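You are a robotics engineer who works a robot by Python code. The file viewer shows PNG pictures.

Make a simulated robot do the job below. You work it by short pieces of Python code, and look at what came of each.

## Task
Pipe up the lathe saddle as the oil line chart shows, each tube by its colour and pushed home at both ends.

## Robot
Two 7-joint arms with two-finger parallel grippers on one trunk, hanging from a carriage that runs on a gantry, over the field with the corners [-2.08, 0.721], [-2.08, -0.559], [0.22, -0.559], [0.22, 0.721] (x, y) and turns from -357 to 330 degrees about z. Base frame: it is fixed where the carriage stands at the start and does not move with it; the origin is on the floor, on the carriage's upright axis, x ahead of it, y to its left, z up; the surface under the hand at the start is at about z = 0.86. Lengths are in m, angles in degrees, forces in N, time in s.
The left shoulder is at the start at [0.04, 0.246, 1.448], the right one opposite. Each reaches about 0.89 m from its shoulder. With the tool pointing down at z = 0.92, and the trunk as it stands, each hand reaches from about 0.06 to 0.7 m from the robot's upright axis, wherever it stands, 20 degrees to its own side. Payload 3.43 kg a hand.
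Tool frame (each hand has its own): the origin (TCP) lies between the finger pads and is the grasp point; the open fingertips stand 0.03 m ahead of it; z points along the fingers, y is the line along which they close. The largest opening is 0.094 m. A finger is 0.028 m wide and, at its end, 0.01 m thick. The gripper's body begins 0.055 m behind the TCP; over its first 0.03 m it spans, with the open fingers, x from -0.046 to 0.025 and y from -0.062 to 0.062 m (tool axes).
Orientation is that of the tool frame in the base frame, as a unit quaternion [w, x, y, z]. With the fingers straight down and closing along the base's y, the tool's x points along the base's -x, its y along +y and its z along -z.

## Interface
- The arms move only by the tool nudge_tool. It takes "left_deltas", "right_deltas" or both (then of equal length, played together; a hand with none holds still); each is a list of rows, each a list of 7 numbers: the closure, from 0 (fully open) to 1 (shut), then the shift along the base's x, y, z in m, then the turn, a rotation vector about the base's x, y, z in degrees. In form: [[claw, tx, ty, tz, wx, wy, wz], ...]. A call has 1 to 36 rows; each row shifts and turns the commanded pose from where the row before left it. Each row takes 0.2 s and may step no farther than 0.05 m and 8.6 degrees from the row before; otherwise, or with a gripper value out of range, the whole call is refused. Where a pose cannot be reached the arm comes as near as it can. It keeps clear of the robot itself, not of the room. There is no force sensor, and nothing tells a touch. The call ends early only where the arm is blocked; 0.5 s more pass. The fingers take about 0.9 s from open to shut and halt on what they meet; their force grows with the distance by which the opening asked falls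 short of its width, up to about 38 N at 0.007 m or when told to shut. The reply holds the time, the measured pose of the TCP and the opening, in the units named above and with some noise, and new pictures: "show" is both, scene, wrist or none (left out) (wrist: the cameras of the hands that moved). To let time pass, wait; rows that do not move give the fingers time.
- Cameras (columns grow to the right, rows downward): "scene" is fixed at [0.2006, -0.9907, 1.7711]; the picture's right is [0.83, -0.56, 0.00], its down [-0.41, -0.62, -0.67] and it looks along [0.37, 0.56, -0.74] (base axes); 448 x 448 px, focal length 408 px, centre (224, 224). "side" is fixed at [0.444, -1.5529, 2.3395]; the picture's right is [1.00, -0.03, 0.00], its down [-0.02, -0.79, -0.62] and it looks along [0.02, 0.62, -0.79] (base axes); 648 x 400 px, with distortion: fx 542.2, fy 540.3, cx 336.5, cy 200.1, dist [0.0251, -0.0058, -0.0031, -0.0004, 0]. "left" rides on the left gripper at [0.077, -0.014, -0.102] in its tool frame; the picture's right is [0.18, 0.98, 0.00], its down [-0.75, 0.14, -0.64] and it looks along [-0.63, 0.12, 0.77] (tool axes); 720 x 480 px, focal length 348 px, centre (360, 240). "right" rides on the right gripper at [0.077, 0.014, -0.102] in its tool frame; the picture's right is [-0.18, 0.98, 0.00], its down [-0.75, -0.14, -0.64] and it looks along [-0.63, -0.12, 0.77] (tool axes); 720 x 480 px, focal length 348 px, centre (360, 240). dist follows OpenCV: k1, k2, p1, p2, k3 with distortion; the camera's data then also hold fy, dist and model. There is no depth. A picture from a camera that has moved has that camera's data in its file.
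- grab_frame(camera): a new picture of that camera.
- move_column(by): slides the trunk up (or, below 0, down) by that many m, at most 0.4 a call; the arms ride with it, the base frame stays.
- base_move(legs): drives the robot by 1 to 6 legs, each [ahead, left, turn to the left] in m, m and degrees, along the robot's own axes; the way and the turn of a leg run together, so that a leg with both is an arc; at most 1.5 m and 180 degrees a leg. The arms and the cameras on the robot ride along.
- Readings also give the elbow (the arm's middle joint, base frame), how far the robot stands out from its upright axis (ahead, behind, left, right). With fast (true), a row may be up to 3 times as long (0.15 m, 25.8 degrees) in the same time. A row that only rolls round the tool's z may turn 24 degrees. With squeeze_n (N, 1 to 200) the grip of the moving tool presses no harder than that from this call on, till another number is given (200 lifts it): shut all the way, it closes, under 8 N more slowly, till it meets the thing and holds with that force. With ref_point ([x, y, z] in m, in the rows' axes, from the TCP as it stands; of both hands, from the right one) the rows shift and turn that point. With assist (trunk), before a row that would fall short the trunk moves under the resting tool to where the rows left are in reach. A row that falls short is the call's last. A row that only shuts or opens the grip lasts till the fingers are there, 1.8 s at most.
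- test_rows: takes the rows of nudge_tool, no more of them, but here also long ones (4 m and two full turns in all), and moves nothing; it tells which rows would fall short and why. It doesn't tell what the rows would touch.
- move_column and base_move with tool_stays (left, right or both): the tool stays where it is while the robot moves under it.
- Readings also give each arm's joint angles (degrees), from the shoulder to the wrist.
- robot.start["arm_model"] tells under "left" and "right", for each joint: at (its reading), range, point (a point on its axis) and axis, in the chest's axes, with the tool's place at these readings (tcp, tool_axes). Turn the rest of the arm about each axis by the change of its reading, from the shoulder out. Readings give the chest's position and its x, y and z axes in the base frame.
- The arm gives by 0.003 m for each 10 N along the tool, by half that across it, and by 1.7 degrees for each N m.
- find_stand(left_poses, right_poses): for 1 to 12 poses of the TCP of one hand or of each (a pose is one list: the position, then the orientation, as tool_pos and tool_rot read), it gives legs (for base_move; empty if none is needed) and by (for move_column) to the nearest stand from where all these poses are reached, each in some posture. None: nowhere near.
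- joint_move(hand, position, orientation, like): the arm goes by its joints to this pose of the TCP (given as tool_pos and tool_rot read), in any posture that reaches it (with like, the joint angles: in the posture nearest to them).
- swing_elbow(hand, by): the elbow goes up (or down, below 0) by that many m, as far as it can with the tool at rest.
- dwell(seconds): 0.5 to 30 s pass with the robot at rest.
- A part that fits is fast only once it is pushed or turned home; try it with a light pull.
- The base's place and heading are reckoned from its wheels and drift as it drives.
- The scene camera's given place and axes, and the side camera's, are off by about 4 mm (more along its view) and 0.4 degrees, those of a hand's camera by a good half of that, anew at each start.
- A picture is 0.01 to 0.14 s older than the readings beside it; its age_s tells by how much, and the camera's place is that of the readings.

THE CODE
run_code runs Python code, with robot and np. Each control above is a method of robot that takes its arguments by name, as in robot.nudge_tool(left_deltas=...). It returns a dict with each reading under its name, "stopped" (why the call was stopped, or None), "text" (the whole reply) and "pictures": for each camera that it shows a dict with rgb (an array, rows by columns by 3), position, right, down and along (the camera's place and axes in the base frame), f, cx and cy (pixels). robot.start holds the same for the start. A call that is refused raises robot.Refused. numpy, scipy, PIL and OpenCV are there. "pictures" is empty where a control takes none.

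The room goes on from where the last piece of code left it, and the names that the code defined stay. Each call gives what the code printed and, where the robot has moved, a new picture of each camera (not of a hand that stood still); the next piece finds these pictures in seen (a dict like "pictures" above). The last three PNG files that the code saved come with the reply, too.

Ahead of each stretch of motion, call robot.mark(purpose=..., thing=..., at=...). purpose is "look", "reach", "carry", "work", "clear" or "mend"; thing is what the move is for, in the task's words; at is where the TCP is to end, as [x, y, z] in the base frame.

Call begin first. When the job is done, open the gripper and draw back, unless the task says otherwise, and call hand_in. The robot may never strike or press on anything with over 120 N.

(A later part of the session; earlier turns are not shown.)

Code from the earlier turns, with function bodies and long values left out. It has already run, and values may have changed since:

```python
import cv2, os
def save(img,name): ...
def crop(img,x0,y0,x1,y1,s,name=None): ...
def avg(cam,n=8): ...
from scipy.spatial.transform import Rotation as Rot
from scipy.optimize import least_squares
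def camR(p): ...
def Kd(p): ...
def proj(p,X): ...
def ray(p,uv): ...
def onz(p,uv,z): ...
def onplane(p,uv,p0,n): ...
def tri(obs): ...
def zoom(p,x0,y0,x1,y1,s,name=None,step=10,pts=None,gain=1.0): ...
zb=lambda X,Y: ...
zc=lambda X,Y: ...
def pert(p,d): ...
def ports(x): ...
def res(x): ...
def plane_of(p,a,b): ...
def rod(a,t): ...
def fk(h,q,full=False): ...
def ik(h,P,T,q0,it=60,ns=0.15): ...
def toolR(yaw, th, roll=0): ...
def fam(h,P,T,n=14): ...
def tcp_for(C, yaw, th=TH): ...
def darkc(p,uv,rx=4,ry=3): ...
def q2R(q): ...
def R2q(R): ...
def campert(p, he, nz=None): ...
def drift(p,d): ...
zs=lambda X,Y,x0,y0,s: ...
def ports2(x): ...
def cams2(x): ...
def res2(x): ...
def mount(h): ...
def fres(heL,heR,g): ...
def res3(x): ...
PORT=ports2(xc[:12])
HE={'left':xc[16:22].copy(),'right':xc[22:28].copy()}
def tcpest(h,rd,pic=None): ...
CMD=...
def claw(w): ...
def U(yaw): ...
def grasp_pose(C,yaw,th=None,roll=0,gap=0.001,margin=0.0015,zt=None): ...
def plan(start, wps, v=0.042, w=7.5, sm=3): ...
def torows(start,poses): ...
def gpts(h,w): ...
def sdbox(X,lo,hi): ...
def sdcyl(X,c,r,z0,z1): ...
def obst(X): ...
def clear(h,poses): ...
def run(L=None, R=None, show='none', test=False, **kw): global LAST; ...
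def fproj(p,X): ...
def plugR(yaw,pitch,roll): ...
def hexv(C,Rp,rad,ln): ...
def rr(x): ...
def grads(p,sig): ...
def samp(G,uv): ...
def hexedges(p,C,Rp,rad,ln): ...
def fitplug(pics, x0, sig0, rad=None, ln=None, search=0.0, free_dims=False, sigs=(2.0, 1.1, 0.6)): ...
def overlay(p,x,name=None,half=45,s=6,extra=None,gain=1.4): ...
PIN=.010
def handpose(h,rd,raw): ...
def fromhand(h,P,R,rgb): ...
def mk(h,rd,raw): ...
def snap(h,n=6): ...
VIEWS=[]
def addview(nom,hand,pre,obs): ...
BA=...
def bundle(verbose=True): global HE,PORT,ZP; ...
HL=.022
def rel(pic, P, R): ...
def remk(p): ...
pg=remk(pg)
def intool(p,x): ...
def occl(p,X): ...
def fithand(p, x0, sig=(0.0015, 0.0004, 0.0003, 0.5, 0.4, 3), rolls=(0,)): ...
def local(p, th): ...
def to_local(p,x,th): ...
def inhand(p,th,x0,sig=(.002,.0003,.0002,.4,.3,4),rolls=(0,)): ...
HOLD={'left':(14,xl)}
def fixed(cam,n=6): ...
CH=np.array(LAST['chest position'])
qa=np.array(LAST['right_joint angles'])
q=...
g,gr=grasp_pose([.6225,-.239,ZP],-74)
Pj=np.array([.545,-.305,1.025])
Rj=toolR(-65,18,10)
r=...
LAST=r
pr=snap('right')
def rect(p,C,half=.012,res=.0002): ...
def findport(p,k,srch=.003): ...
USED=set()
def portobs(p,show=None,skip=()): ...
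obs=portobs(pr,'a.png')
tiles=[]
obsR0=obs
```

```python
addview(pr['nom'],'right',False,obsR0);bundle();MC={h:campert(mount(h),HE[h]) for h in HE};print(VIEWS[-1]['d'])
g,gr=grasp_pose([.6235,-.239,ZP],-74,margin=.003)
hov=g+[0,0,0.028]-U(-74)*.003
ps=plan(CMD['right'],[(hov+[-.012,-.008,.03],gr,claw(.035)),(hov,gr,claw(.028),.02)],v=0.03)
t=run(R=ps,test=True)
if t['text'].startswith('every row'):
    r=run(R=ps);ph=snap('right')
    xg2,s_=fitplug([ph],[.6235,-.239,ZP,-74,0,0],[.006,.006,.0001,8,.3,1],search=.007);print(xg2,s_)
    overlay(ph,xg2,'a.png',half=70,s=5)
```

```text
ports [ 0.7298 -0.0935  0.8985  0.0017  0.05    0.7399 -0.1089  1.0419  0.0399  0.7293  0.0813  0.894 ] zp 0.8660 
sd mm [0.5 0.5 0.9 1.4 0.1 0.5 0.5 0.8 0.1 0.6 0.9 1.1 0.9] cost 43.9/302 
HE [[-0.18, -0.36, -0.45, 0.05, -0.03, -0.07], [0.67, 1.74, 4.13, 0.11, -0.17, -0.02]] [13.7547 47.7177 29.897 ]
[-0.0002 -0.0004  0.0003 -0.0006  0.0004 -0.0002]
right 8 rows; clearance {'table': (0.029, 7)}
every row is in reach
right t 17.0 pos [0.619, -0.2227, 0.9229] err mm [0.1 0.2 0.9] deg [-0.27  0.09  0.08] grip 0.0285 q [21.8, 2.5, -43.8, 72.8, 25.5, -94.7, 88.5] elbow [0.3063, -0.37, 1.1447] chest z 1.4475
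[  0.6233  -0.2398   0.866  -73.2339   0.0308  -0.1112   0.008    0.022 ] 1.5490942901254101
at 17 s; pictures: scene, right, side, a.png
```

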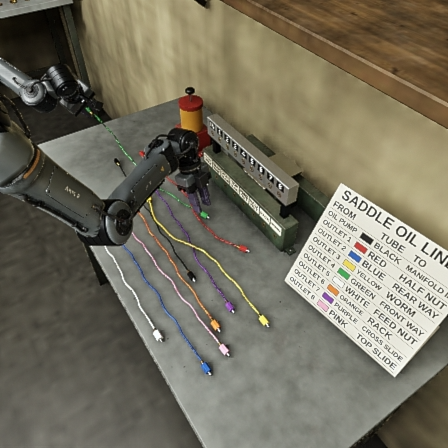

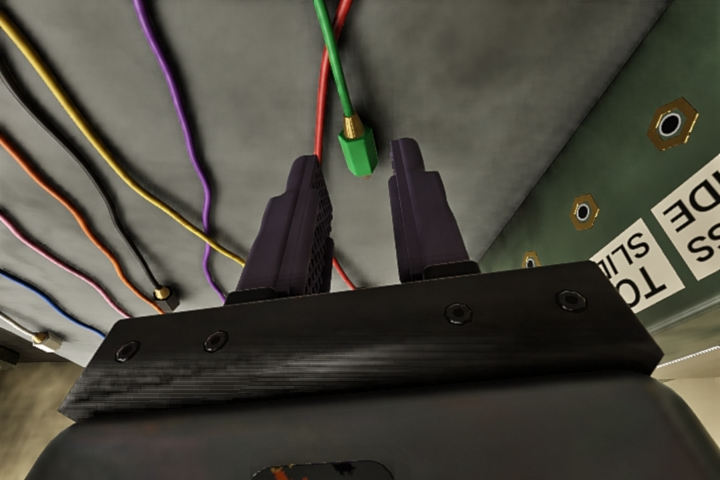

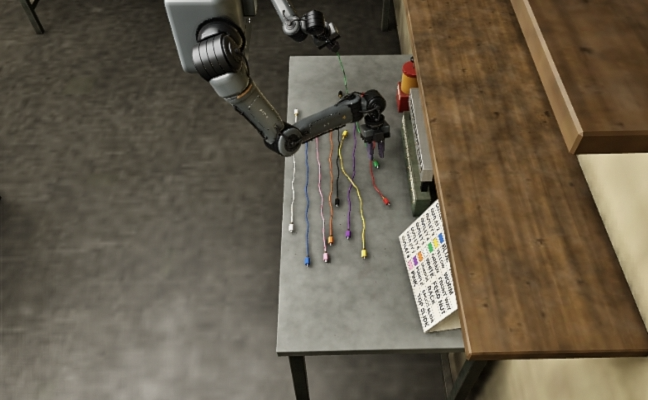

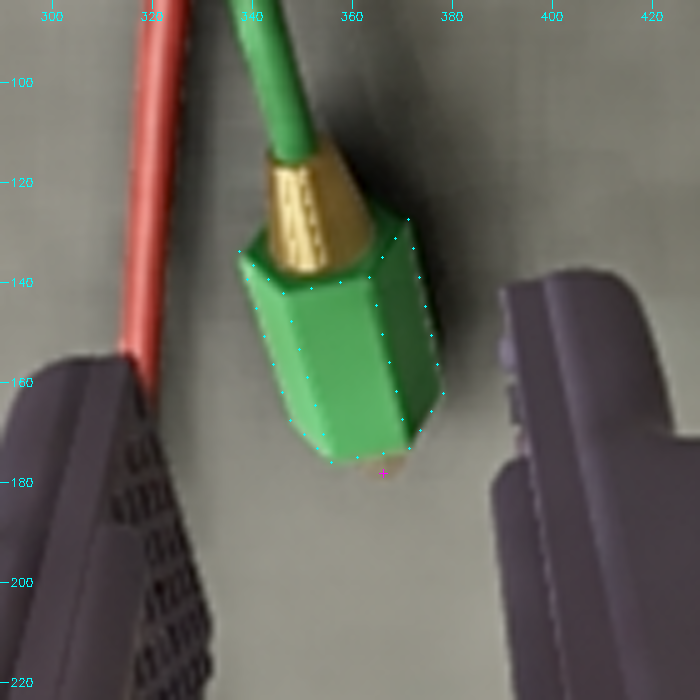

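```python
obs=portobs(ph)
xx,s_=fitplug([ph],list(BA['pts']['black2'])+[ZP,-92,0,0],[.004,.004,.0001,3,.3,1],search=.003);obs['black2']=(fproj(ph,xx[:3])[0],.5)
addview(ph['nom'],'right',False,obs);bundle();MC={h:campert(mount(h),HE[h]) for h in HE};print(VIEWS[-1]['d'])
ph=remk(ph)
for sg in (.3,5):
    xg2,s_=fitplug([ph],[.6235,-.2395,ZP,-73,0,0],[.003,.003,.0003,8,sg,2]);print(xg2,s_)
Rp=plugR(xg2[3],0,0)
for uv in [(335,40),(328,62),(323,85),(321,100),(319,130),(317,155),(336,262),(350,285)]:
    print(uv,((onz(ph,uv,ZP-.005)-xg2[:3])@Rp*1000).round(1))
print(np.linalg.norm(onz(ph,(317.3,100),ZP-.005)-onz(ph,(325.3,100),ZP-.005)))
print(fitplug([ph],xg2[:6],[.003,.003,.00005,8,.3,2],free_dims=True)[0])
```

```text
S2(0.1,0.3 r3.0 s1.9) S3(-0.1,0.2 r2.9 s1.9) S7(0.3,-1.5 r1.9 s0.0 BAD) 
ports [ 0.7298 -0.0935  0.8986  0.0019  0.05    0.7398 -0.1089  1.0418  0.0398  0.7292  0.0812  0.8941] zp 0.8661 
sd mm [0.4 0.4 0.7 1.3 0.1 0.5 0.4 0.6 0.1 0.6 0.8 0.9 0.7] cost 44.5/314 
HE [[-0.18, -0.52, -0.19, 0.02, -0.03, -0.08], [0.54, 1.61, 4.55, 0.1, -0.12, -0.02]] [13.7292 47.6223 29.9516]
[ 0.0003 -0.0001 -0.0003  0.0002 -0.0004  0.0007]
[  0.6233  -0.2396   0.8662 -73.2035   0.0356  -0.1612   0.008    0.022 ] 1.5510990603143238
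[  0.6234  -0.2397   0.8661 -73.2353   0.1868  -0.0674   0.008    0.022 ] 1.5501986446862528
(335, 40) [-49.5   0.8  -5. ]
(328, 62) [-41.9  -4.   -5. ]
(323, 85) [-32.9  -8.7  -5. ]
(321, 100) [-26.3 -11.5  -5. ]
(319, 130) [-11.2 -16.8  -5. ]
(317, 155) [  3.5 -22.2  -5. ]
(336, 262) [110.1 -39.   -5. ]
(350, 285) [151.  -36.9  -5. ]
0.0034907380837206343
[  0.6233  -0.2396   0.8661 -73.2613   0.2146   0.1347   0.0081   0.0219]
at 17 s; pictures: none, as the robot has not moved
```

```python
RAD=.00808;ZT=ZP-.007
g,gr=grasp_pose(xg2[:3],xg2[3],16,gap=.001,margin=.003);g,gr=rel(ph,g,gr);u=U(xg2[3]);lat=U(xg2[3]+90)
cw=claw(.024)
ps=[(g+u*.016+lat*.001+[0,0,.019],gr,cw),(g+u*.026+lat*.0015+[0,0,.009],gr,cw),(g+u*.027+lat*.0015+[0,0,.002],gr,cw),(g+u*.025+lat*.0015,gr,cw),(g+u*.016+lat*.001,gr,cw),(g+u*.007+lat*.0005,gr,cw),(g,gr,cw),(g,gr,cw),(g,gr,1.0)]
print(clear('right',ps))
r=run(R=ps)
def checkgrip(h,xg,th,name='a.png'):
    p=snap(h);x0=to_local(p,xg,th);print('before closing',(x0*[1000,1000,1000,1,1,1]).round(2));x0[1]=0;x0[3]=0
    xl,s_,q=inhand(p,th,x0,rolls=(0,) if p['rd'][h+'_grip_width']>.0135 else (0,30))
    t=np.radians(th);print('in hand',(xl[:6]*[1000,1000,1000,1,1,1]).round(2),round(s_,2),'margin mm %.1f'%(1000*(xl[0]+HL/2-(0.03*np.sin(t)+.014*np.cos(t)))),'axis above low corner %.1f'%(1000*(xl[2]+.03*np.cos(t)+.014*np.sin(t))))
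    if name: overlay(q,xl,name,half=45,s=5,gain=1.8)
    HOLD[h]=(th,xl);return p
pk=checkgrip('right',xg2,16)
```

```text
{'table': (0.0006, 3), 'saddle': (0.0387, 2)}
right t 19.3 pos [0.6205, -0.2266, 0.894] err mm [ 1.4 -0.6  1.6] deg [-0.   -0.18  0.1 ] grip 0.0145 q [20.9, 0.9, -42.2, 67.7, 25.0, -89.0, 87.4] elbow [0.3059, -0.3606, 1.1398] chest z 1.4475
before closing [ 13.76  -0.42 -27.29  -0.14   0.06  -0.26]
in hand [ 13.82   0.08 -27.33   0.02  -0.05   1.44] 1.52 margin mm 3.1 axis above low corner 5.4
at 19 s; pictures: scene, right, side, a.png
```

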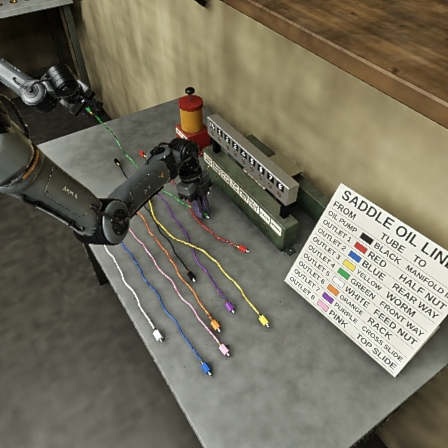

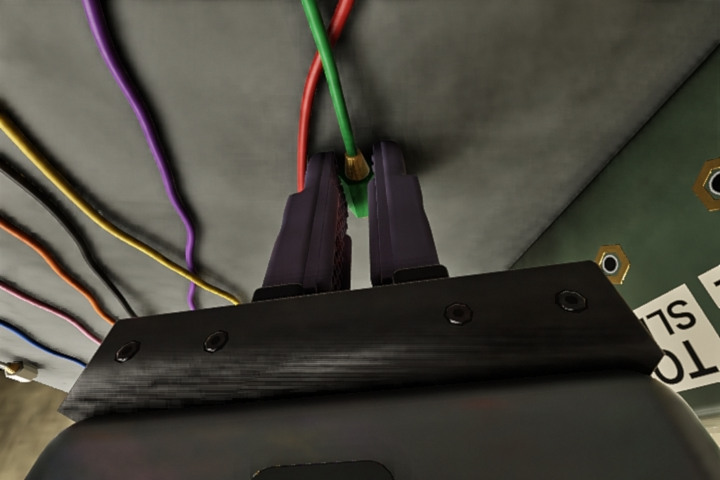

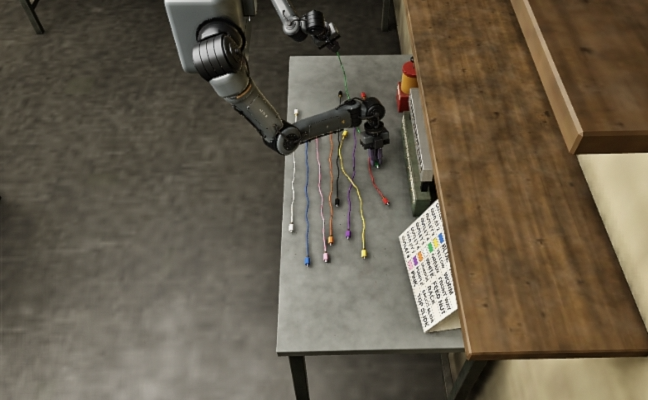

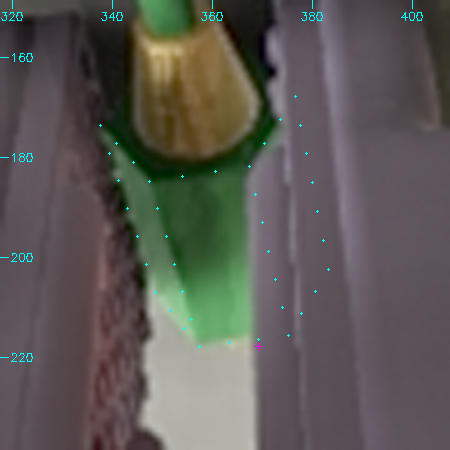

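```python
def port_pose(h,k,back,dy=0,dz=0):
    # TCP pose that puts the hex's front face 'back' before the port face
    th,xl=HOLD[h];Rp=plugR(xl[3],xl[4],0);R=Rp.T@toolR(0,th)
    Rz=Rot.from_euler('z',BA['port'][3]).as_matrix()
    C=PORT[k]+Rz@np.array([-HL/2-back,dy,dz])
    return C-Rz@Rp.T@xl[:3],Rz@R
P,R,_=CMD['right'];pp,pR=port_pose('right','S0',.021)
psR=plan(CMD['right'],[(P+[0,.008,.04],R,1,.022),(np.array([.645,-.135,.95]),toolR(-22,16),1),(pp+[-.012,0,.004],pR,1),(pp,pR,1,.012)],v=0.03,w=7)
tl=np.array([.565,.32,1.03]);psL=plan(CMD['left'],[(tl,toolR(92,22,-20),1)],v=0.011)
t=run(L=psL,R=psR,test=True)
if t['text'].startswith('every row'):
    robot.mark(purpose='carry',thing='green tube',at=pp.tolist())
    r=run(L=psL,R=psR);pi=snap('right',8);obs=portobs(pi,'b.png')
    xl2,s_,q=inhand(pi,16,HOLD['right'][1]);print((xl2[:6]*[1000,1000,1000,1,1,1]).round(2),s_)
    u=fproj(pi,PORT['S0'])[0];zoom(pi,u[0]-60,u[1]-80,u[0]+60,u[1]+40,6,'a.png',pts=u,gain=1.5,step=20)
```

```text
left 16 rows; clearance {}
right 16 rows; clearance {'table': (0.0064, 0), 'saddle': (0.0233, 15), 'manif': (0.0343, 15)}
every row is in reach
left t 22.8 pos [0.5643, 0.3204, 1.0295] err mm [-0.7  0.4 -0.5] deg [ 0.16 -0.17  0.19] grip 0.0143 q [-2.8, 23.6, -6.6, 108.1, 57.3, -86.3, 49.6] elbow [0.178, 0.2477, 1.1334] chest z 1.4466
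right t 22.8 pos [0.6843, -0.0946, 0.926] err mm [ 0.4 -0.9  0.1] deg [-0.03  0.17  0.14] grip 0.0145 q [29.5, -8.1, -38.7, 57.3, -7.5, -72.7, 46.4] elbow [0.3472, -0.3095, 1.1716] chest z 1.4466
S2(0.5,1.4 r2.8 s2.0) S3(0.7,1.3 r2.7 s1.7) S4(0.8,1.2 r2.7 s1.6) 
[ 14.38  -0.   -27.26  -0.22   0.04   0.91] 1.5529868438528973
at 23 s; pictures: scene, right, left, side, b.png, a.png
```

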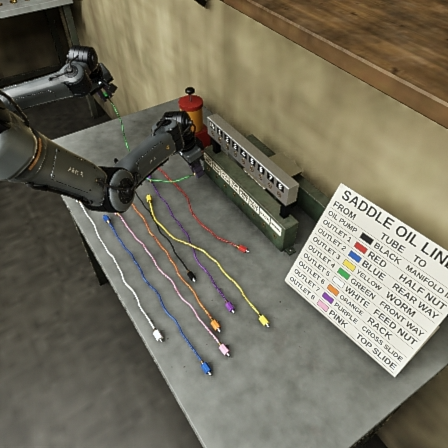

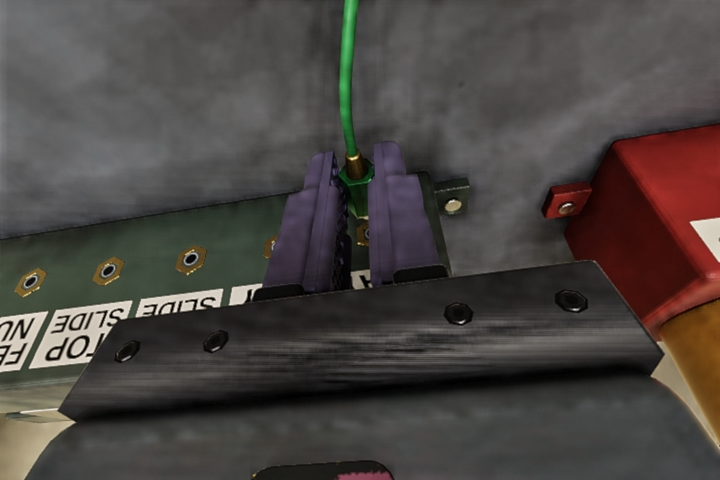

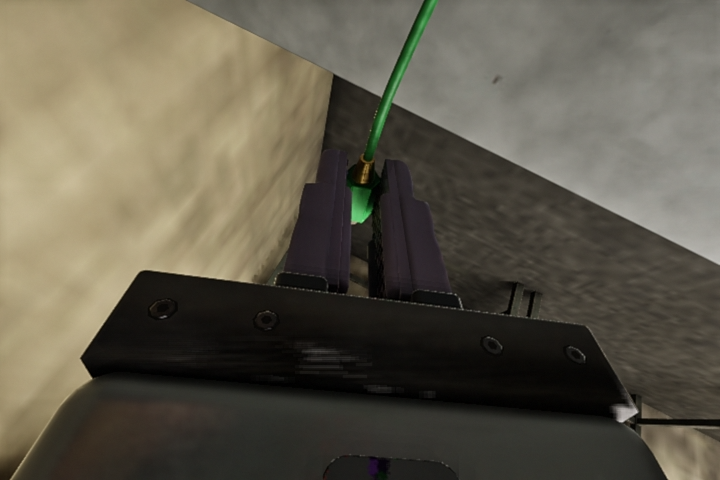

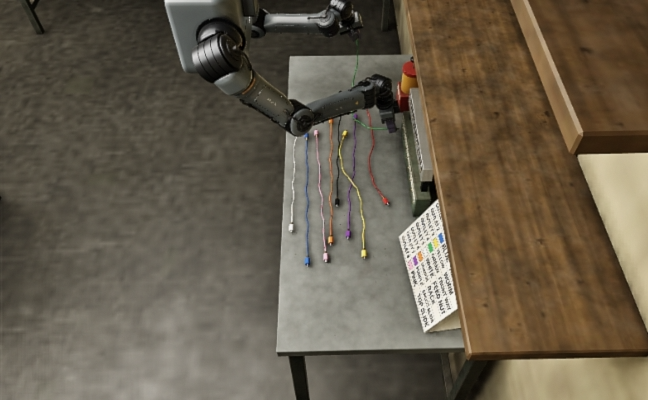

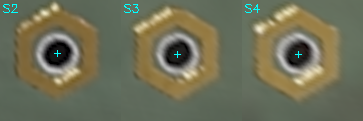

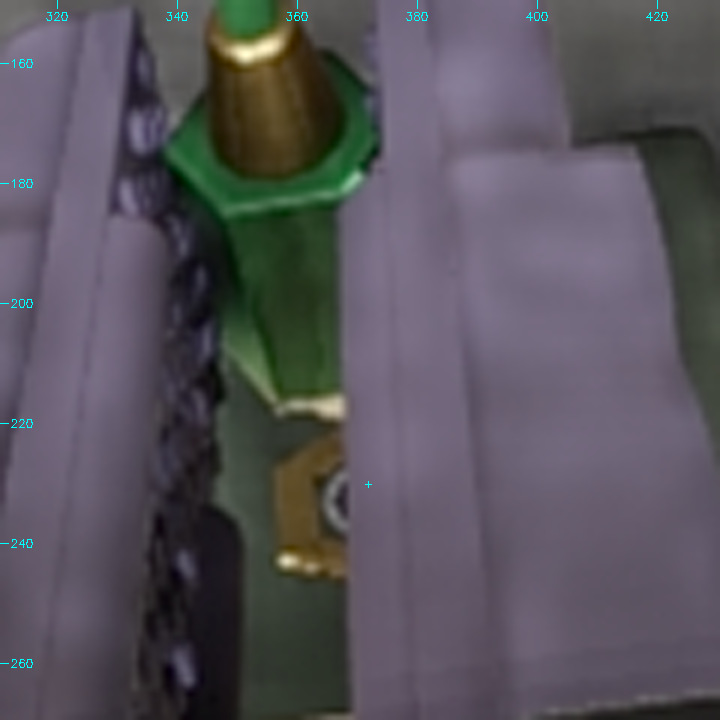

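```python
def partial(p,k,tmpl):
    # match a half-hidden port against a centred template
    C=PORT[k];im,Y,Z=rect(p,C);X=np.c_[np.full(Y.size,C[0]),C[1]+Y.ravel(),C[2]+Z.ravel()]
    vis=~occl(p,X[:]).reshape(Y.shape);vis=cv2.erode(vis.astype(np.uint8),np.ones((7,7)))>0
    f=lambda a:np.log(a.clip(0)+15);A=f(im);T=f(tmpl);best=[]
    for iy in range(-15,16):
        for ix in range(-15,16):
            m=vis&(np.hypot(Y+ix*.0002,Z+iy*.0002)<.0098)&(Z+iy*.0002>-.0055)
            if m.sum()<300: continue
            Ts=np.roll(T,(iy,ix),(0,1));d=A[m]-Ts[m];d=d-np.median(d,0)
            best.append((np.sqrt((d**2).sum(1)+.01).mean(),ix,iy))
    c,ix,iy=min(best);return -ix*.0002,-iy*.0002,c,im,vis
def centred(p,k):
    f=findport(p,k);return rect(p,PORT[k]+[0,f['dy'],f['dz']])[0]
TS=centred(pi,'S2')
dy,dz,c,im,vis=partial(pi,'S0',TS);print(dy,dz,c)
save(cv2.resize(np.hstack([im*(.5+.5*vis[...,None]),np.roll(TS,(int(round(-dz/.0002)),int(round(-dy/.0002))),(0,1))])*1.6,None,fx=3,fy=3),'a.png')
obs['S0']=(fproj(pi,PORT['S0']+[0,dy,dz])[0],.5)
o2=portobs(pk);o2['green2b']=(fproj(local(pk,16),HOLD['right'][1][:3])[0],.6)
VIEWS[-1]['obs']['green2b']=(fproj(ph,xg2[:3])[0],.6)
addview(pk['nom'],'right',False,o2);addview(pi['nom'],'right',False,obs);bundle();MC={h:campert(mount(h),HE[h]) for h in HE}
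for v in VIEWS[-4:]: print((v['d']*[1000,1000,1000,57.3,57.3,57.3]).round(2),{k:(fproj(v['cam'],PORT[k])[0]-o[0]).round(2).tolist() for k,o in v['obs'].items() if k in PORT})
for p in (pr,ph,pk,pi):
    rd=p['rd'];print('cam-derived',((p['raw']['position']-p['R']@mount('right')['position']-p['P'])*1000).round(1),'reading',((rd['right_tool_pos']-p['P'])*1000).round(1),'fk',((np.array([.1231,-.1303,rd['chest position'][2]])+fk('right',rd['right_joint angles'])[0]-p['P'])*1000).round(1),'cmd',((p['cmd'][0]-p['P'])*1000).round(1))
```

```text
0.0004 0.0014 0.3164917

ports [ 0.7298 -0.0934  0.8989  0.0016  0.05    0.7398 -0.1088  1.0421  0.0398  0.7293  0.0812  0.8944] zp 0.8663 
sd mm [0.4 0.3 0.6 1.3 0.1 0.5 0.4 0.6 0.1 0.5 0.8 0.9 0.6] cost 46.3/338 
HE [[-0.15, -0.51, -0.32, 0.01, -0.04, -0.08], [0.51, 1.61, 4.44, 0.09, -0.11, -0.01]] [13.7432 47.653  29.9418]
[-0.26 -0.13  0.6  -0.02  0.02 -0.01] {'S4': [-0.02, 0.03], 'S5': [0.07, 0.0], 'S7': [0.08, -0.06]}
[ 0.39 -0.1  -0.09  0.01 -0.03  0.04] {'S2': [0.03, -0.03], 'S3': [-0.05, 0.06]}
[ 0.01 -0.04  0.05 -0.   -0.    0.  ] {}
[-0.22 -0.16 -0.7  -0.01  0.03 -0.  ] {'S2': [0.05, -0.11], 'S3': [-0.04, 0.01], 'S4': [0.02, 0.07], 'S0': [-0.27, -0.14]}
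cam-derived [0.3 0.3 0.3] reading [ 0.2 -0.2 -0.2] fk [-0.8 -0.2 -0.2] cmd [-0.7 -0.   0.2]
cam-derived [ 0.4 -0.8 -0.3] reading [-0.1  0.8  0.5] fk [-0.2 -0.1 -0.4] cmd [-0.2  0.5 -0.4]
cam-derived [-0.8  0.2 -0.2] reading [ 0.9 -0.3  0.6] fk [ 0.1  0.  -0.9] cmd [-0.5  0.3 -1. ]
cam-derived [0.2 1.4 0.3] reading [-0.  -1.2 -0.1] fk [-0.   0.3 -0.3] cmd [-0.4 -0.2 -0.2]
at 23 s; pictures: a.png
```

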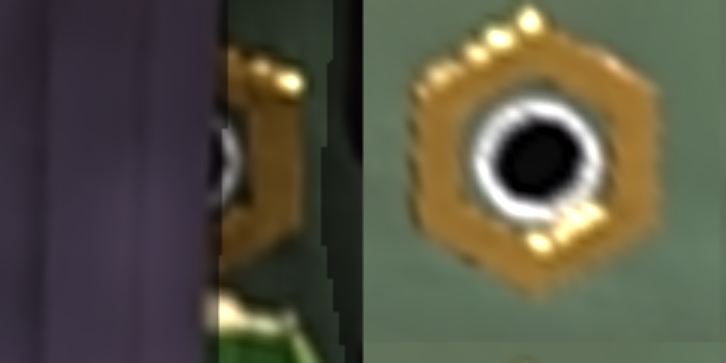

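```python
def handpose(h,rd,raw,cmd=None):
    m=mount(h);Rc=camR(raw).T@camR(m);Rr_=q2R(rd[h+'_tool_rot']);pf,Rf=fk(h,rd[h+'_joint angles'])
    ch=np.array([.1231,-.1303,rd['chest position'][2]])
    R=Rot.from_matrix([Rc,Rr_,Rf]).mean(weights=[1,.7,.7]).as_matrix()
    ps=[raw['position']-R@m['position'],np.array(rd[h+'_tool_pos']),ch+pf];w=[1,1,2]
    if cmd is not None and h=='right' and np.linalg.norm(cmd[0]-ch-pf)<.0015: ps.append(cmd[0]);w.append(1)
    return np.average(ps,0,w),R
def mk(h,rd,raw,cmd=None):
    P,R=handpose(h,rd,raw,cmd);nom=fromhand(h,P,R,raw['rgb']);q=campert(nom,HE[h])
    q.update(nom=nom,hand=h,rd=rd,P=P,R=R,cmd=cmd,raw={k:v for k,v in raw.items() if k not in('rgb','all')});return q
def snap(h,n=6): return mk(h,LAST,avg(h,n),[CMD[h][0].copy(),CMD[h][1].copy()])
def remk(p): return mk(p['hand'],p['rd'],dict(p['raw'],rgb=p['rgb']),p['cmd'])
for v,p in zip(VIEWS[-5:],(pg,pr,ph,pk,pi)):
    n=remk(p)['nom'];v['p'].update({k:n[k] for k in('position','right','down','along')})
bundle();MC={h:campert(mount(h),HE[h]) for h in HE}
for v in VIEWS[-5:]: print((v['d']*[1000,1000,1000,57.3,57.3,57.3]).round(2))
pk=remk(pk);pi=remk(pi);ph=remk(ph)
def corrected(p,d):
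    return p['P']+d[:3]+np.cross(d[3:],p['P']-p['position']),Rot.from_rotvec(d[3:]).as_matrix()@p['R']
Pk,Rk=corrected(pk,VIEWS[-2]['d']);xg2[2]=ZP
x0=to_local(dict(P=Pk,R=Rk),xg2,16);x0[1]=x0[3]=0;print(x0)
xa,s_,q=inhand(pk,16,x0);print((xa[:6]*[1000,1000,1000,1,1,1]).round(2))
xb2,s_,q=inhand(pi,16,xa);print((xb2[:6]*[1000,1000,1000,1,1,1]).round(2));overlay(q,xb2,'a.png',half=45,s=7,gain=1.8)
Pi,Ri=corrected(pi,VIEWS[-1]['d'])
for xl in (xa,xb2):
    Rl=Ri@toolR(0,16).T;ax=Rl@plugR(*xl[3:6])[:,0];C=Pi+Rl@xl[:3];print('axis',ax,'pin tip - port',((C+ax*(HL/2+PIN)-PORT['S0'])*1000).round(2))
```

```text
ports [ 0.7299 -0.0933  0.8987  0.0012  0.05    0.74   -0.1087  1.042   0.0399  0.7295  0.0815  0.8942] zp 0.8661 
sd mm [0.4 0.3 0.6 1.3 0.1 0.5 0.4 0.6 0.1 0.5 0.8 0.9 0.6] cost 46.2/338 
HE [[-0.15, -0.5, -0.35, 0.02, -0.04, -0.06], [0.52, 1.67, 4.39, 0.11, -0.11, -0.0]] [13.7443 47.6705 29.9564]
[-0.03 -0.1  -0.27 -0.01  0.01 -0.03]
[-0.14 -0.1   0.57 -0.02  0.01 -0.  ]
[ 0.4  -0.06 -0.06  0.01 -0.03  0.04]
[ 0.03 -0.1   0.12 -0.01 -0.    0.  ]
[-0.2  -0.13 -0.7  -0.01  0.02 -0.  ]
[ 0.0137  0.     -0.027   0.      0.0551 -0.2513]
[ 13.38   0.08 -26.95   0.06   0.02   1.09]
[ 14.02   0.05 -26.94  -0.17   0.11   1.15]
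axis [ 1.      0.0031 -0.0014] pin tip - port [-11.53  -0.    -0.48]
axis [ 1.     -0.0009  0.0002] pin tip - port [-10.88  -0.11  -0.43]
at 23 s; pictures: a.png
```

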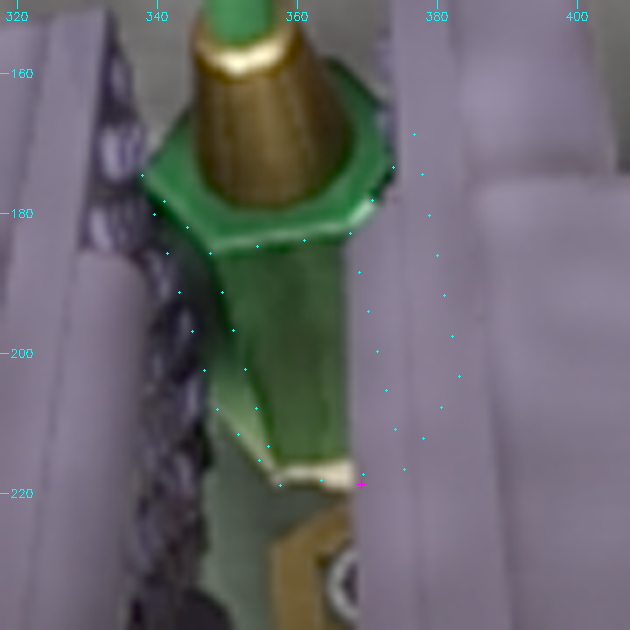

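```python
HOLD['right']=(16,(xa+xb2)/2)
P,R,_=CMD['right'];base=P+[0,.00005,.00045]
ps=[(base+[d,d*.0012,0],R,1) for d in (.004,.008,.011,.014,.017,.020,.022,.0232)]
robot.mark(purpose='work',thing='green tube',at=ps[-1][0].tolist())
r=run(R=ps)
def fkerr(h):
    pf,Rf=fk(h,LAST[h+'_joint angles']);return ((np.array([.1231,-.1303,LAST['chest position'][2]])+pf-CMD[h][0])*1000).round(1),Rot.from_matrix(Rf@CMD[h][1].T).as_rotvec(degrees=True).round(2)
print('fk err',fkerr('right'))
pj=snap('right',8);obs=portobs(pj)
xl,s_,q=inhand(pj,16,HOLD['right'][1]);print((xl[:6]*[1000,1000,1000,1,1,1]).round(2),s_, (pj['raw']['position']-pj['R']@mount('right')['position']-CMD['right'][0])*1000)
u=fproj(pj,PORT['S0'])[0];zoom(pj,u[0]-60,u[1]-70,u[0]+60,u[1]+40,6,'a.png',pts=u,gain=1.7,step=20);
```

```text
right t 24.8 pos [0.7024, -0.0933, 0.9255] err mm [-4.7  0.3 -0.9] deg [-0.23  0.64 -0.12] grip 0.0145 q [33.3, -10.2, -36.8, 50.5, -8.0, -70.7, 45.3] elbow [0.3664, -0.2992, 1.1874] chest z 1.4463
fk err (array([-2.8,  0.6,  0.3]), array([-0.21,  0.57,  0.02]))
S2(1.2,1.2 r2.8 s2.0) S3(1.7,1.2 r2.7 s1.7) 
[ 13.85  -0.04 -26.93  -0.06   0.09   0.1 ] 1.642952821983882 [-5.4046  0.9454  0.3879]
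at 25 s; pictures: scene, right, side, a.png
```

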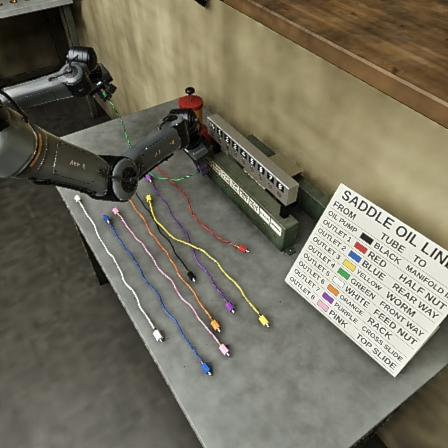

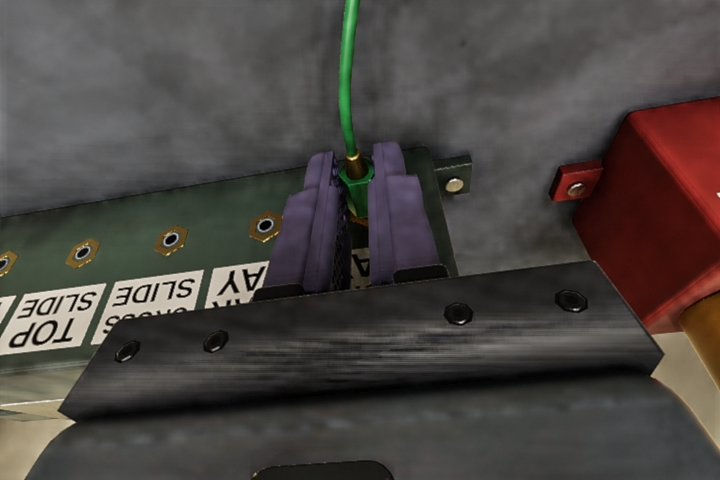

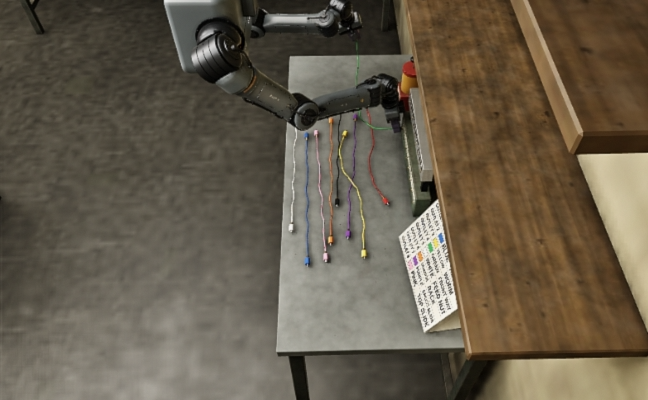

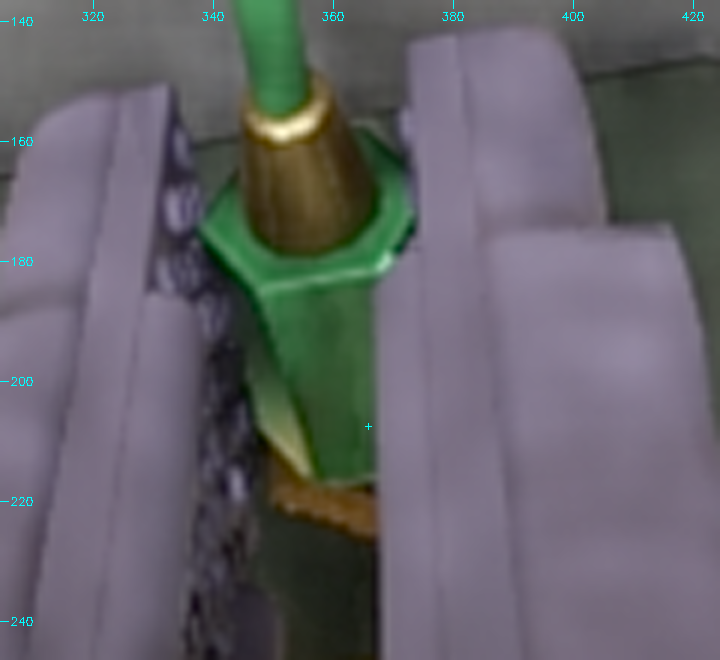

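```python
def pnp(p,obs,sp=.0015,sr=.08):
    ks=list(obs);X=np.array([PORT[k] for k in ks]);uv=np.array([obs[k][0] for k in ks]);sg=np.array([obs[k][1] for k in ks])[:,None]
    f=least_squares(lambda d:np.r_[((fproj(pert(p,d),X)-uv)/sg).ravel(),d[:3]/sp,d[3:]/np.radians(sr)],np.zeros(6),x_scale=.001)
    return f.x,np.sqrt(np.diag(np.linalg.inv(f.jac.T@f.jac)))
def findport2(p,k):
    q=dict(p);q.pop('hand');return findport(q,k)
def state(p,k,obs,xl=None,sp=.0015):
    h=p['hand'];th,x_=HOLD[h];xl=x_ if xl is None else xl
    d,sd=pnp(p,obs,sp) if obs else (np.zeros(6),np.zeros(6))
    P,R=corrected(p,d);Rl=R@toolR(0,th).T;ax=Rl@plugR(*xl[3:6])[:,0];C=P+Rl@xl[:3]
    e=C+ax*HL/2-PORT[k];print(k,'hex front - port mm',(e*1000).round(2),'axis',ax.round(3),'hand-cmd',((P-p['cmd'][0])*1000).round(1),'sd',(sd[:3]*1000).round(2))
    return e,ax,P
f1=findport2(pj,'S1');obs['S1']=(f1['uv'],.25);print(f1['dy'],f1['dz'],f1['ok'])
state(pj,'S0',obs,xl)
P,R,_=CMD['right']
r=run(R=[(P+[.0012,0,0],R,1),(P+[.0025,0,0],R,1)]);print('fk err',fkerr('right'))
pj2=snap('right',8);obs=portobs(pj2);f1=findport2(pj2,'S1');obs['S1']=(f1['uv'],.25)
xl,s_,q=inhand(pj2,16,HOLD['right'][1]);print((xl[:6]*[1000,1000,1000,1,1,1]).round(2),s_)
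state(pj2,'S0',obs,xl)
save(np.hstack([zoom(p_,325,145,395,245,7,gain=1.7,step=20) for p_ in (pj,pj2)]),'a.png')
```

```text
0.0007155421726764398 0.0012119115745062752 True
S0 hex front - port mm [-3.31  0.07  0.27] axis [ 1.    -0.    -0.009] hand-cmd [-5.1  0.5 -0.2] sd [0.37 0.26 0.34]
right t 25.7 pos [0.7055, -0.0941, 0.9252] err mm [-4.1 -0.5 -1.2] deg [-0.23  0.64 -0.12] grip 0.0145 q [34.0, -10.6, -36.5, 49.1, -8.0, -70.1, 45.1] elbow [0.3678, -0.2954, 1.1891] chest z 1.4463
fk err (array([-1.9,  0.9, -0.2]), array([-0.16,  0.61,  0.01]))
S2(0.7,0.5 r2.8 s2.0) S3(0.9,0.3 r2.8 s1.7) 
[ 14.04  -0.03 -26.9   -0.21   0.22  -0.79] 1.7332709871680134
S0 hex front - port mm [0.99 0.06 0.35] axis [ 1.    -0.002 -0.006] hand-cmd [-3.5  0.4 -0.2] sd [0.36 0.25 0.34]
at 26 s; pictures: scene, right, side, a.png
```

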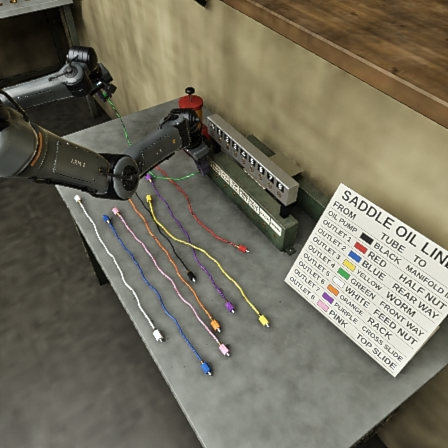

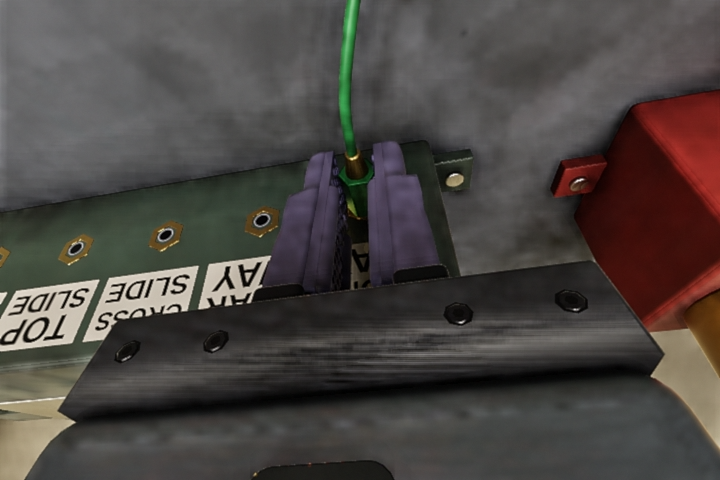

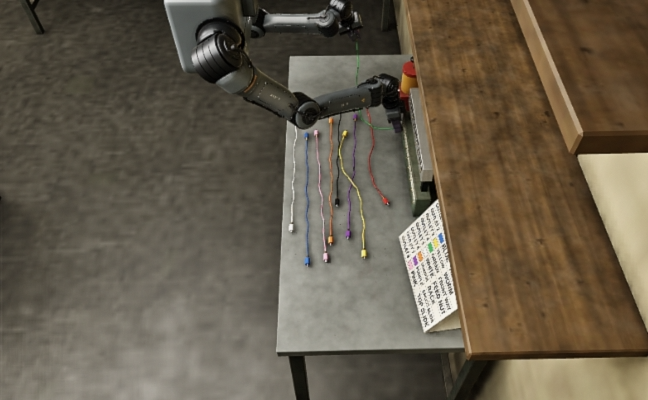

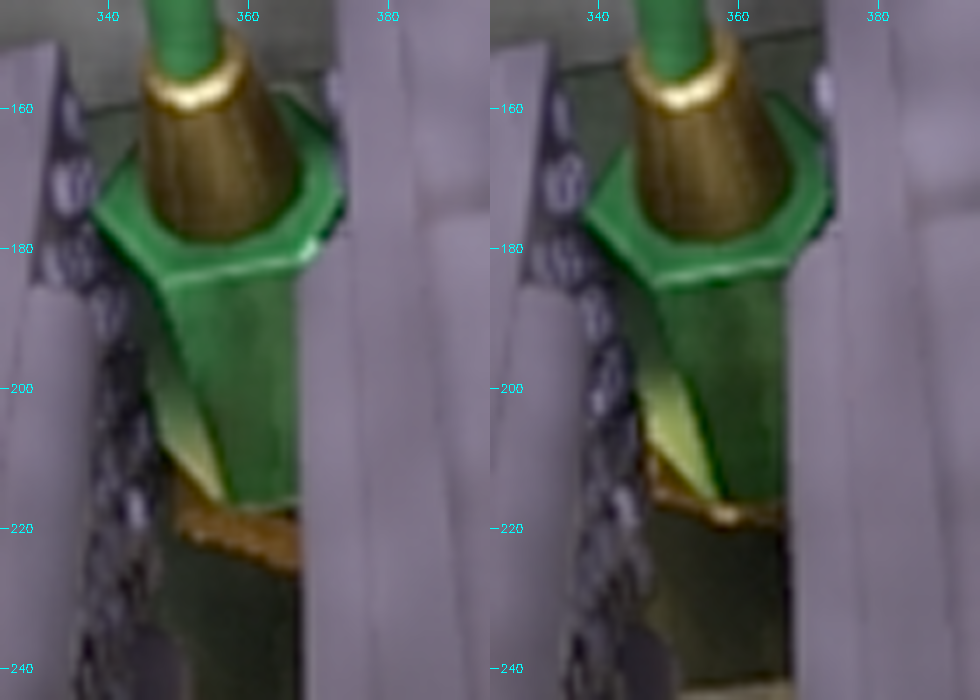

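```python
P,R,_=CMD['right']
r=run(R=[(P+[-.003,0,0],R,1),(P+[-.0055,0,0],R,1)]);print('fk err',fkerr('right'))
pj3=snap('right',8);obs=portobs(pj3);f1=findport2(pj3,'S1');obs['S1']=(f1['uv'],.25)
xl,s_,q=inhand(pj3,16,HOLD['right'][1]);print((xl[:6]*[1000,1000,1000,1,1,1]).round(2),s_)
state(pj3,'S0',obs,xl)
save(np.hstack([zoom(p_,325,145,395,245,4,gain=1.7,step=20) for p_ in (pj2,pj3)]),'a.png')
```

```text
right t 26.3 pos [0.7053, -0.0942, 0.925] err mm [ 1.2 -0.6 -1.4] deg [-0.    0.06 -0.09] grip 0.0145 q [33.3, -10.1, -36.9, 50.4, -7.7, -70.0, 45.2] elbow [0.3626, -0.2991, 1.1845] chest z 1.4464
fk err (array([ 2. ,  0.3, -0.2]), array([ 0.06,  0.07, -0.04]))
S2(-0.2,-0.2 r2.8 s2.0) S3(-0.3,-0.3 r2.8 s1.7) 
[ 14.    -0.   -26.95  -0.2    0.11   0.4 ] 1.6200435856692574
S0 hex front - port mm [ 1.13 -0.04  0.1 ] axis [ 1.    -0.002  0.002] hand-cmd [ 1.9  0.2 -0.6] sd [0.36 0.25 0.33]
at 26 s; pictures: scene, side, a.png
```

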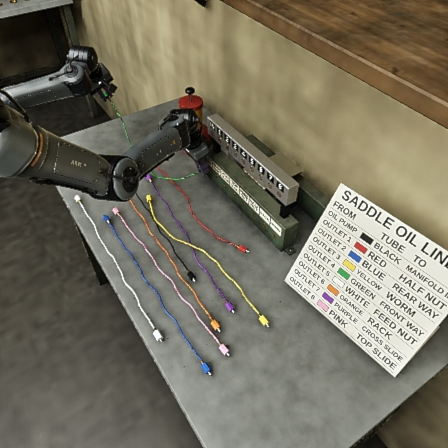

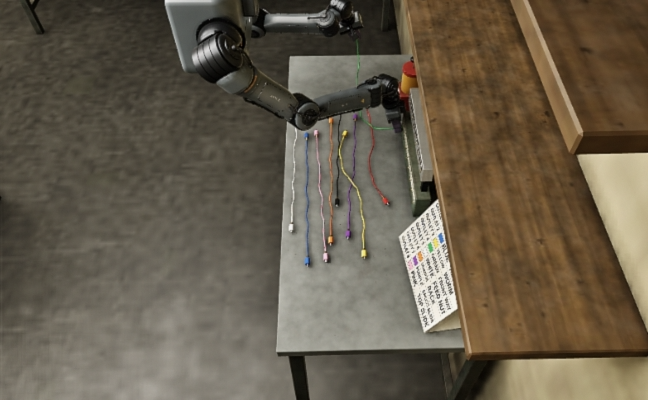

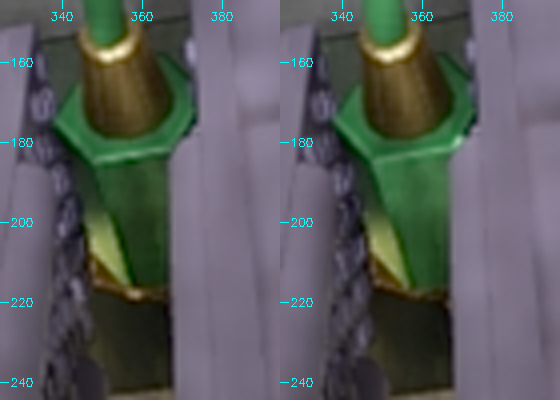

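```python
USED.add('S0');DONE={'S0':'green'}
def go(h,ps,**kw):
    key='L' if h=='left' else 'R'
    c=clear(h,ps);bad={k:v for k,v in c.items() if v[0]<(0.003 if k!='table' else -0.001)}
    t=robot.test_rows(**{h+'_deltas':torows(CMD[h],ps)})
    if bad or not t['text'].startswith('every row'):
        print('NOT RUN',len(ps),c,t['text']);return False
    print(len(ps),'rows',c);r=run(**{key:ps},**kw);return not r['stopped']
def release_rows(h,w=.027):
    P,R,_=CMD[h];P=P+[.0012,0,0];cw=claw(w)
    return [(P,R,cw),(P,R,cw),(P,R,cw)],[P,R,cw]
def hover_pose(C,yaw,th=16,roll=0,up=.028):
    g,gr=grasp_pose([C[0],C[1],ZP],yaw,th,roll=roll,margin=.003);return g+[0,0,up]-U(yaw)*.003,gr
def fitfree(p,C,yaw,search=.008,name='a.png'):
    x,s_=fitplug([p],[C[0],C[1],ZP,yaw,0,0],[.008,.008,.0001,10,.3,1],search=search)
    x,s_=fitplug([p],list(x[:4])+[0,0],[.002,.002,.0001,6,.3,1])
    print('plug',x[:6].round(4),round(s_,2))
    if name: overlay(p,x,name,half=60,s=4)
    return x
def to_hover(h,C,yaw,thing,via=(),th=16,roll=0,release=True,w=.03,up=.028):
    hov,gr=hover_pose(C,yaw,th,roll,up);pre=[];st=CMD[h];wps=[]
    if release:
        pre,st=release_rows(h);wps=[(st[0]-st[1][:,2]*.04+[-.012,0,0],st[1],st[2],.025)]
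    wps+=[(np.array(a[0],float),toolR(*a[1]),claw(w)) for a in via]+[(hov+[0,0,.025],gr,claw(w)),(hov,gr,claw(w),.02)]
    ps=pre+plan(st,wps,v=.04,w=7.8)
    if release:
        # let go and draw back, then reach
        k=len(pre)+2;c=clear(h,ps);t=robot.test_rows(**{h+'_deltas':torows(CMD[h],ps[:36])})
        if not t['text'].startswith('every row'): print('NOT RUN',t['text']);return None
    robot.mark(purpose='reach',thing=thing,at=[float(a) for a in hov-[0,0,up]])
    if not go(h,ps): return None
    return snap(h)
RED2=[.6457,-.4109]
ph=to_hover('right',RED2,-62,'red tube',via=[([.635,-.22,.99],(-20,16))])
if ph: xg=fitfree(ph,RED2,-62)
```

```text
NOT RUN 17 {'table': (0.029, 16), 'saddle': (0.0019, 2), 'manif': (0.0129, 0)} every row is in reach
at 26 s; pictures: scene, side
```

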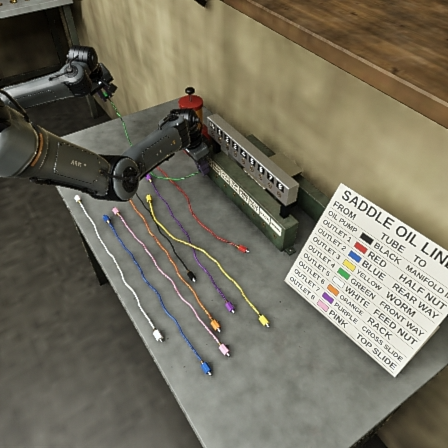

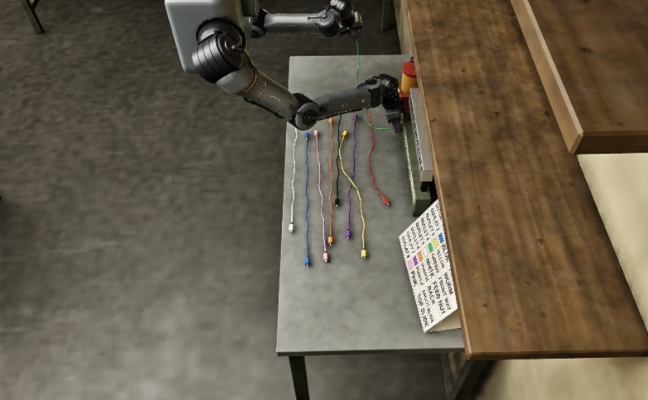

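```python
def obst(X):
    n=np.array([-.94,-.12,.33]);n/=np.linalg.norm(n)
    chart=np.maximum.reduce([(X-[.675,-.5625,.86])@n,X[:,1]+.545,X[:,2]-1.17])
    return {'table':sdbox(X,[.28,-.95,.8],[.89,.4,ZT]),'saddle':sdbox(X,[.7308,-.48,.8],[.8,-.06,.96]),'manif':sdbox(X,[.7408,-.46,1.02],[.78,-.078,1.087]),
      'pump':np.minimum.reduce([sdbox(X,[.7305,.035,.8],[.82,.125,.945]),sdcyl(X,[.775,.08],.037,.9,1.05),sdcyl(X,[.775,.08],.043,1.03,1.07),sdcyl(X,[.775,.08],.02,1.0,1.13)]),'chart':chart,'shelf':sdbox(X,[.66,-1.3,1.42],[1,1,1.55])}
def okay(h,ps):
    c=clear(h,ps);bad={k:v for k,v in c.items() if v[0]<(-0.001 if k=='table' else 0.001 if v[1]<2 else .004)}
    t=robot.test_rows(**{h+'_deltas':torows(CMD[h],ps)})
    ok=not bad and t['text'].startswith('every row')
    print(len(ps),'rows',c,'' if ok else 'NOT RUN '+t['text']);return ok
def go(h,ps,**kw):
    if not okay(h,ps): return False
    r=run(**{'L' if h=='left' else 'R':ps},**kw);return not r['stopped']
def letgo(h,thing,w=.027):
    P,R,_=CMD[h];robot.mark(purpose='clear',thing=thing,at=[float(a) for a in P-R[:,2]*.04])
    robot_r=robot.nudge_tool(show='none',**{h+'_deltas':[[claw(w),0,0,0,0,0,0]]});CMD[h][2]=claw(w)
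    global LAST;LAST=robot_r;print('opened',robot_r[h+'_grip_width'],'t',robot_r['t'])
def hover_path(h,C,yaw,via=(),th=16,roll=0,w=.03,up=.028,off=True,lift=.04):
    hov,gr=hover_pose(C,yaw,th,roll,up);st=[CMD[h][0],CMD[h][1],claw(.027) if off else CMD[h][2]];wps=[]
    if off: wps=[(st[0]-st[1][:,2]*lift+[-.012,0,0],st[1],st[2],.025)]
    wps+=[(np.array(a[0],float),toolR(*a[1]),claw(w)) for a in via]+[(hov+[0,0,.025],gr,claw(w)),(hov,gr,claw(w),.02)]
    return plan(st,wps,v=.04,w=7.8),hov
def to_hover(h,C,yaw,thing,prev=None,**kw):
    ps,hov=hover_path(h,C,yaw,off=prev is not None,**kw)
    if not okay(h,ps): return None
    if prev: letgo(h,prev)
    robot.mark(purpose='reach',thing=thing,at=[float(a) for a in hov-[0,0,.028]])
    r=run(**{'L' if h=='left' else 'R':ps})
    return snap(h)
ph=to_hover('right',RED2,-62,'red tube',prev='green tube',via=[([.635,-.22,.99],(-20,16))],w=.031)
if ph: xg=fitfree(ph,RED2,-62)
```

```text
14 rows {'table': (0.029, 13), 'saddle': (0.0084, 0), 'manif': (0.0188, 0)} 
opened 0.0277 t 27.0
right t 30.1 pos [0.6377, -0.398, 0.923] err mm [-0.1 -1.9  2.2] deg [0.14 0.09 0.01] grip 0.0316 q [12.3, 11.8, -19.9, 82.6, 13.6, -87.5, 66.4] elbow [0.2618, -0.4341, 1.1294] chest z 1.4465
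plug [  0.645   -0.4123   0.8661 -66.8578  -0.0068   0.2056] 1.44
at 30 s; pictures: scene, right, side, a.png
```

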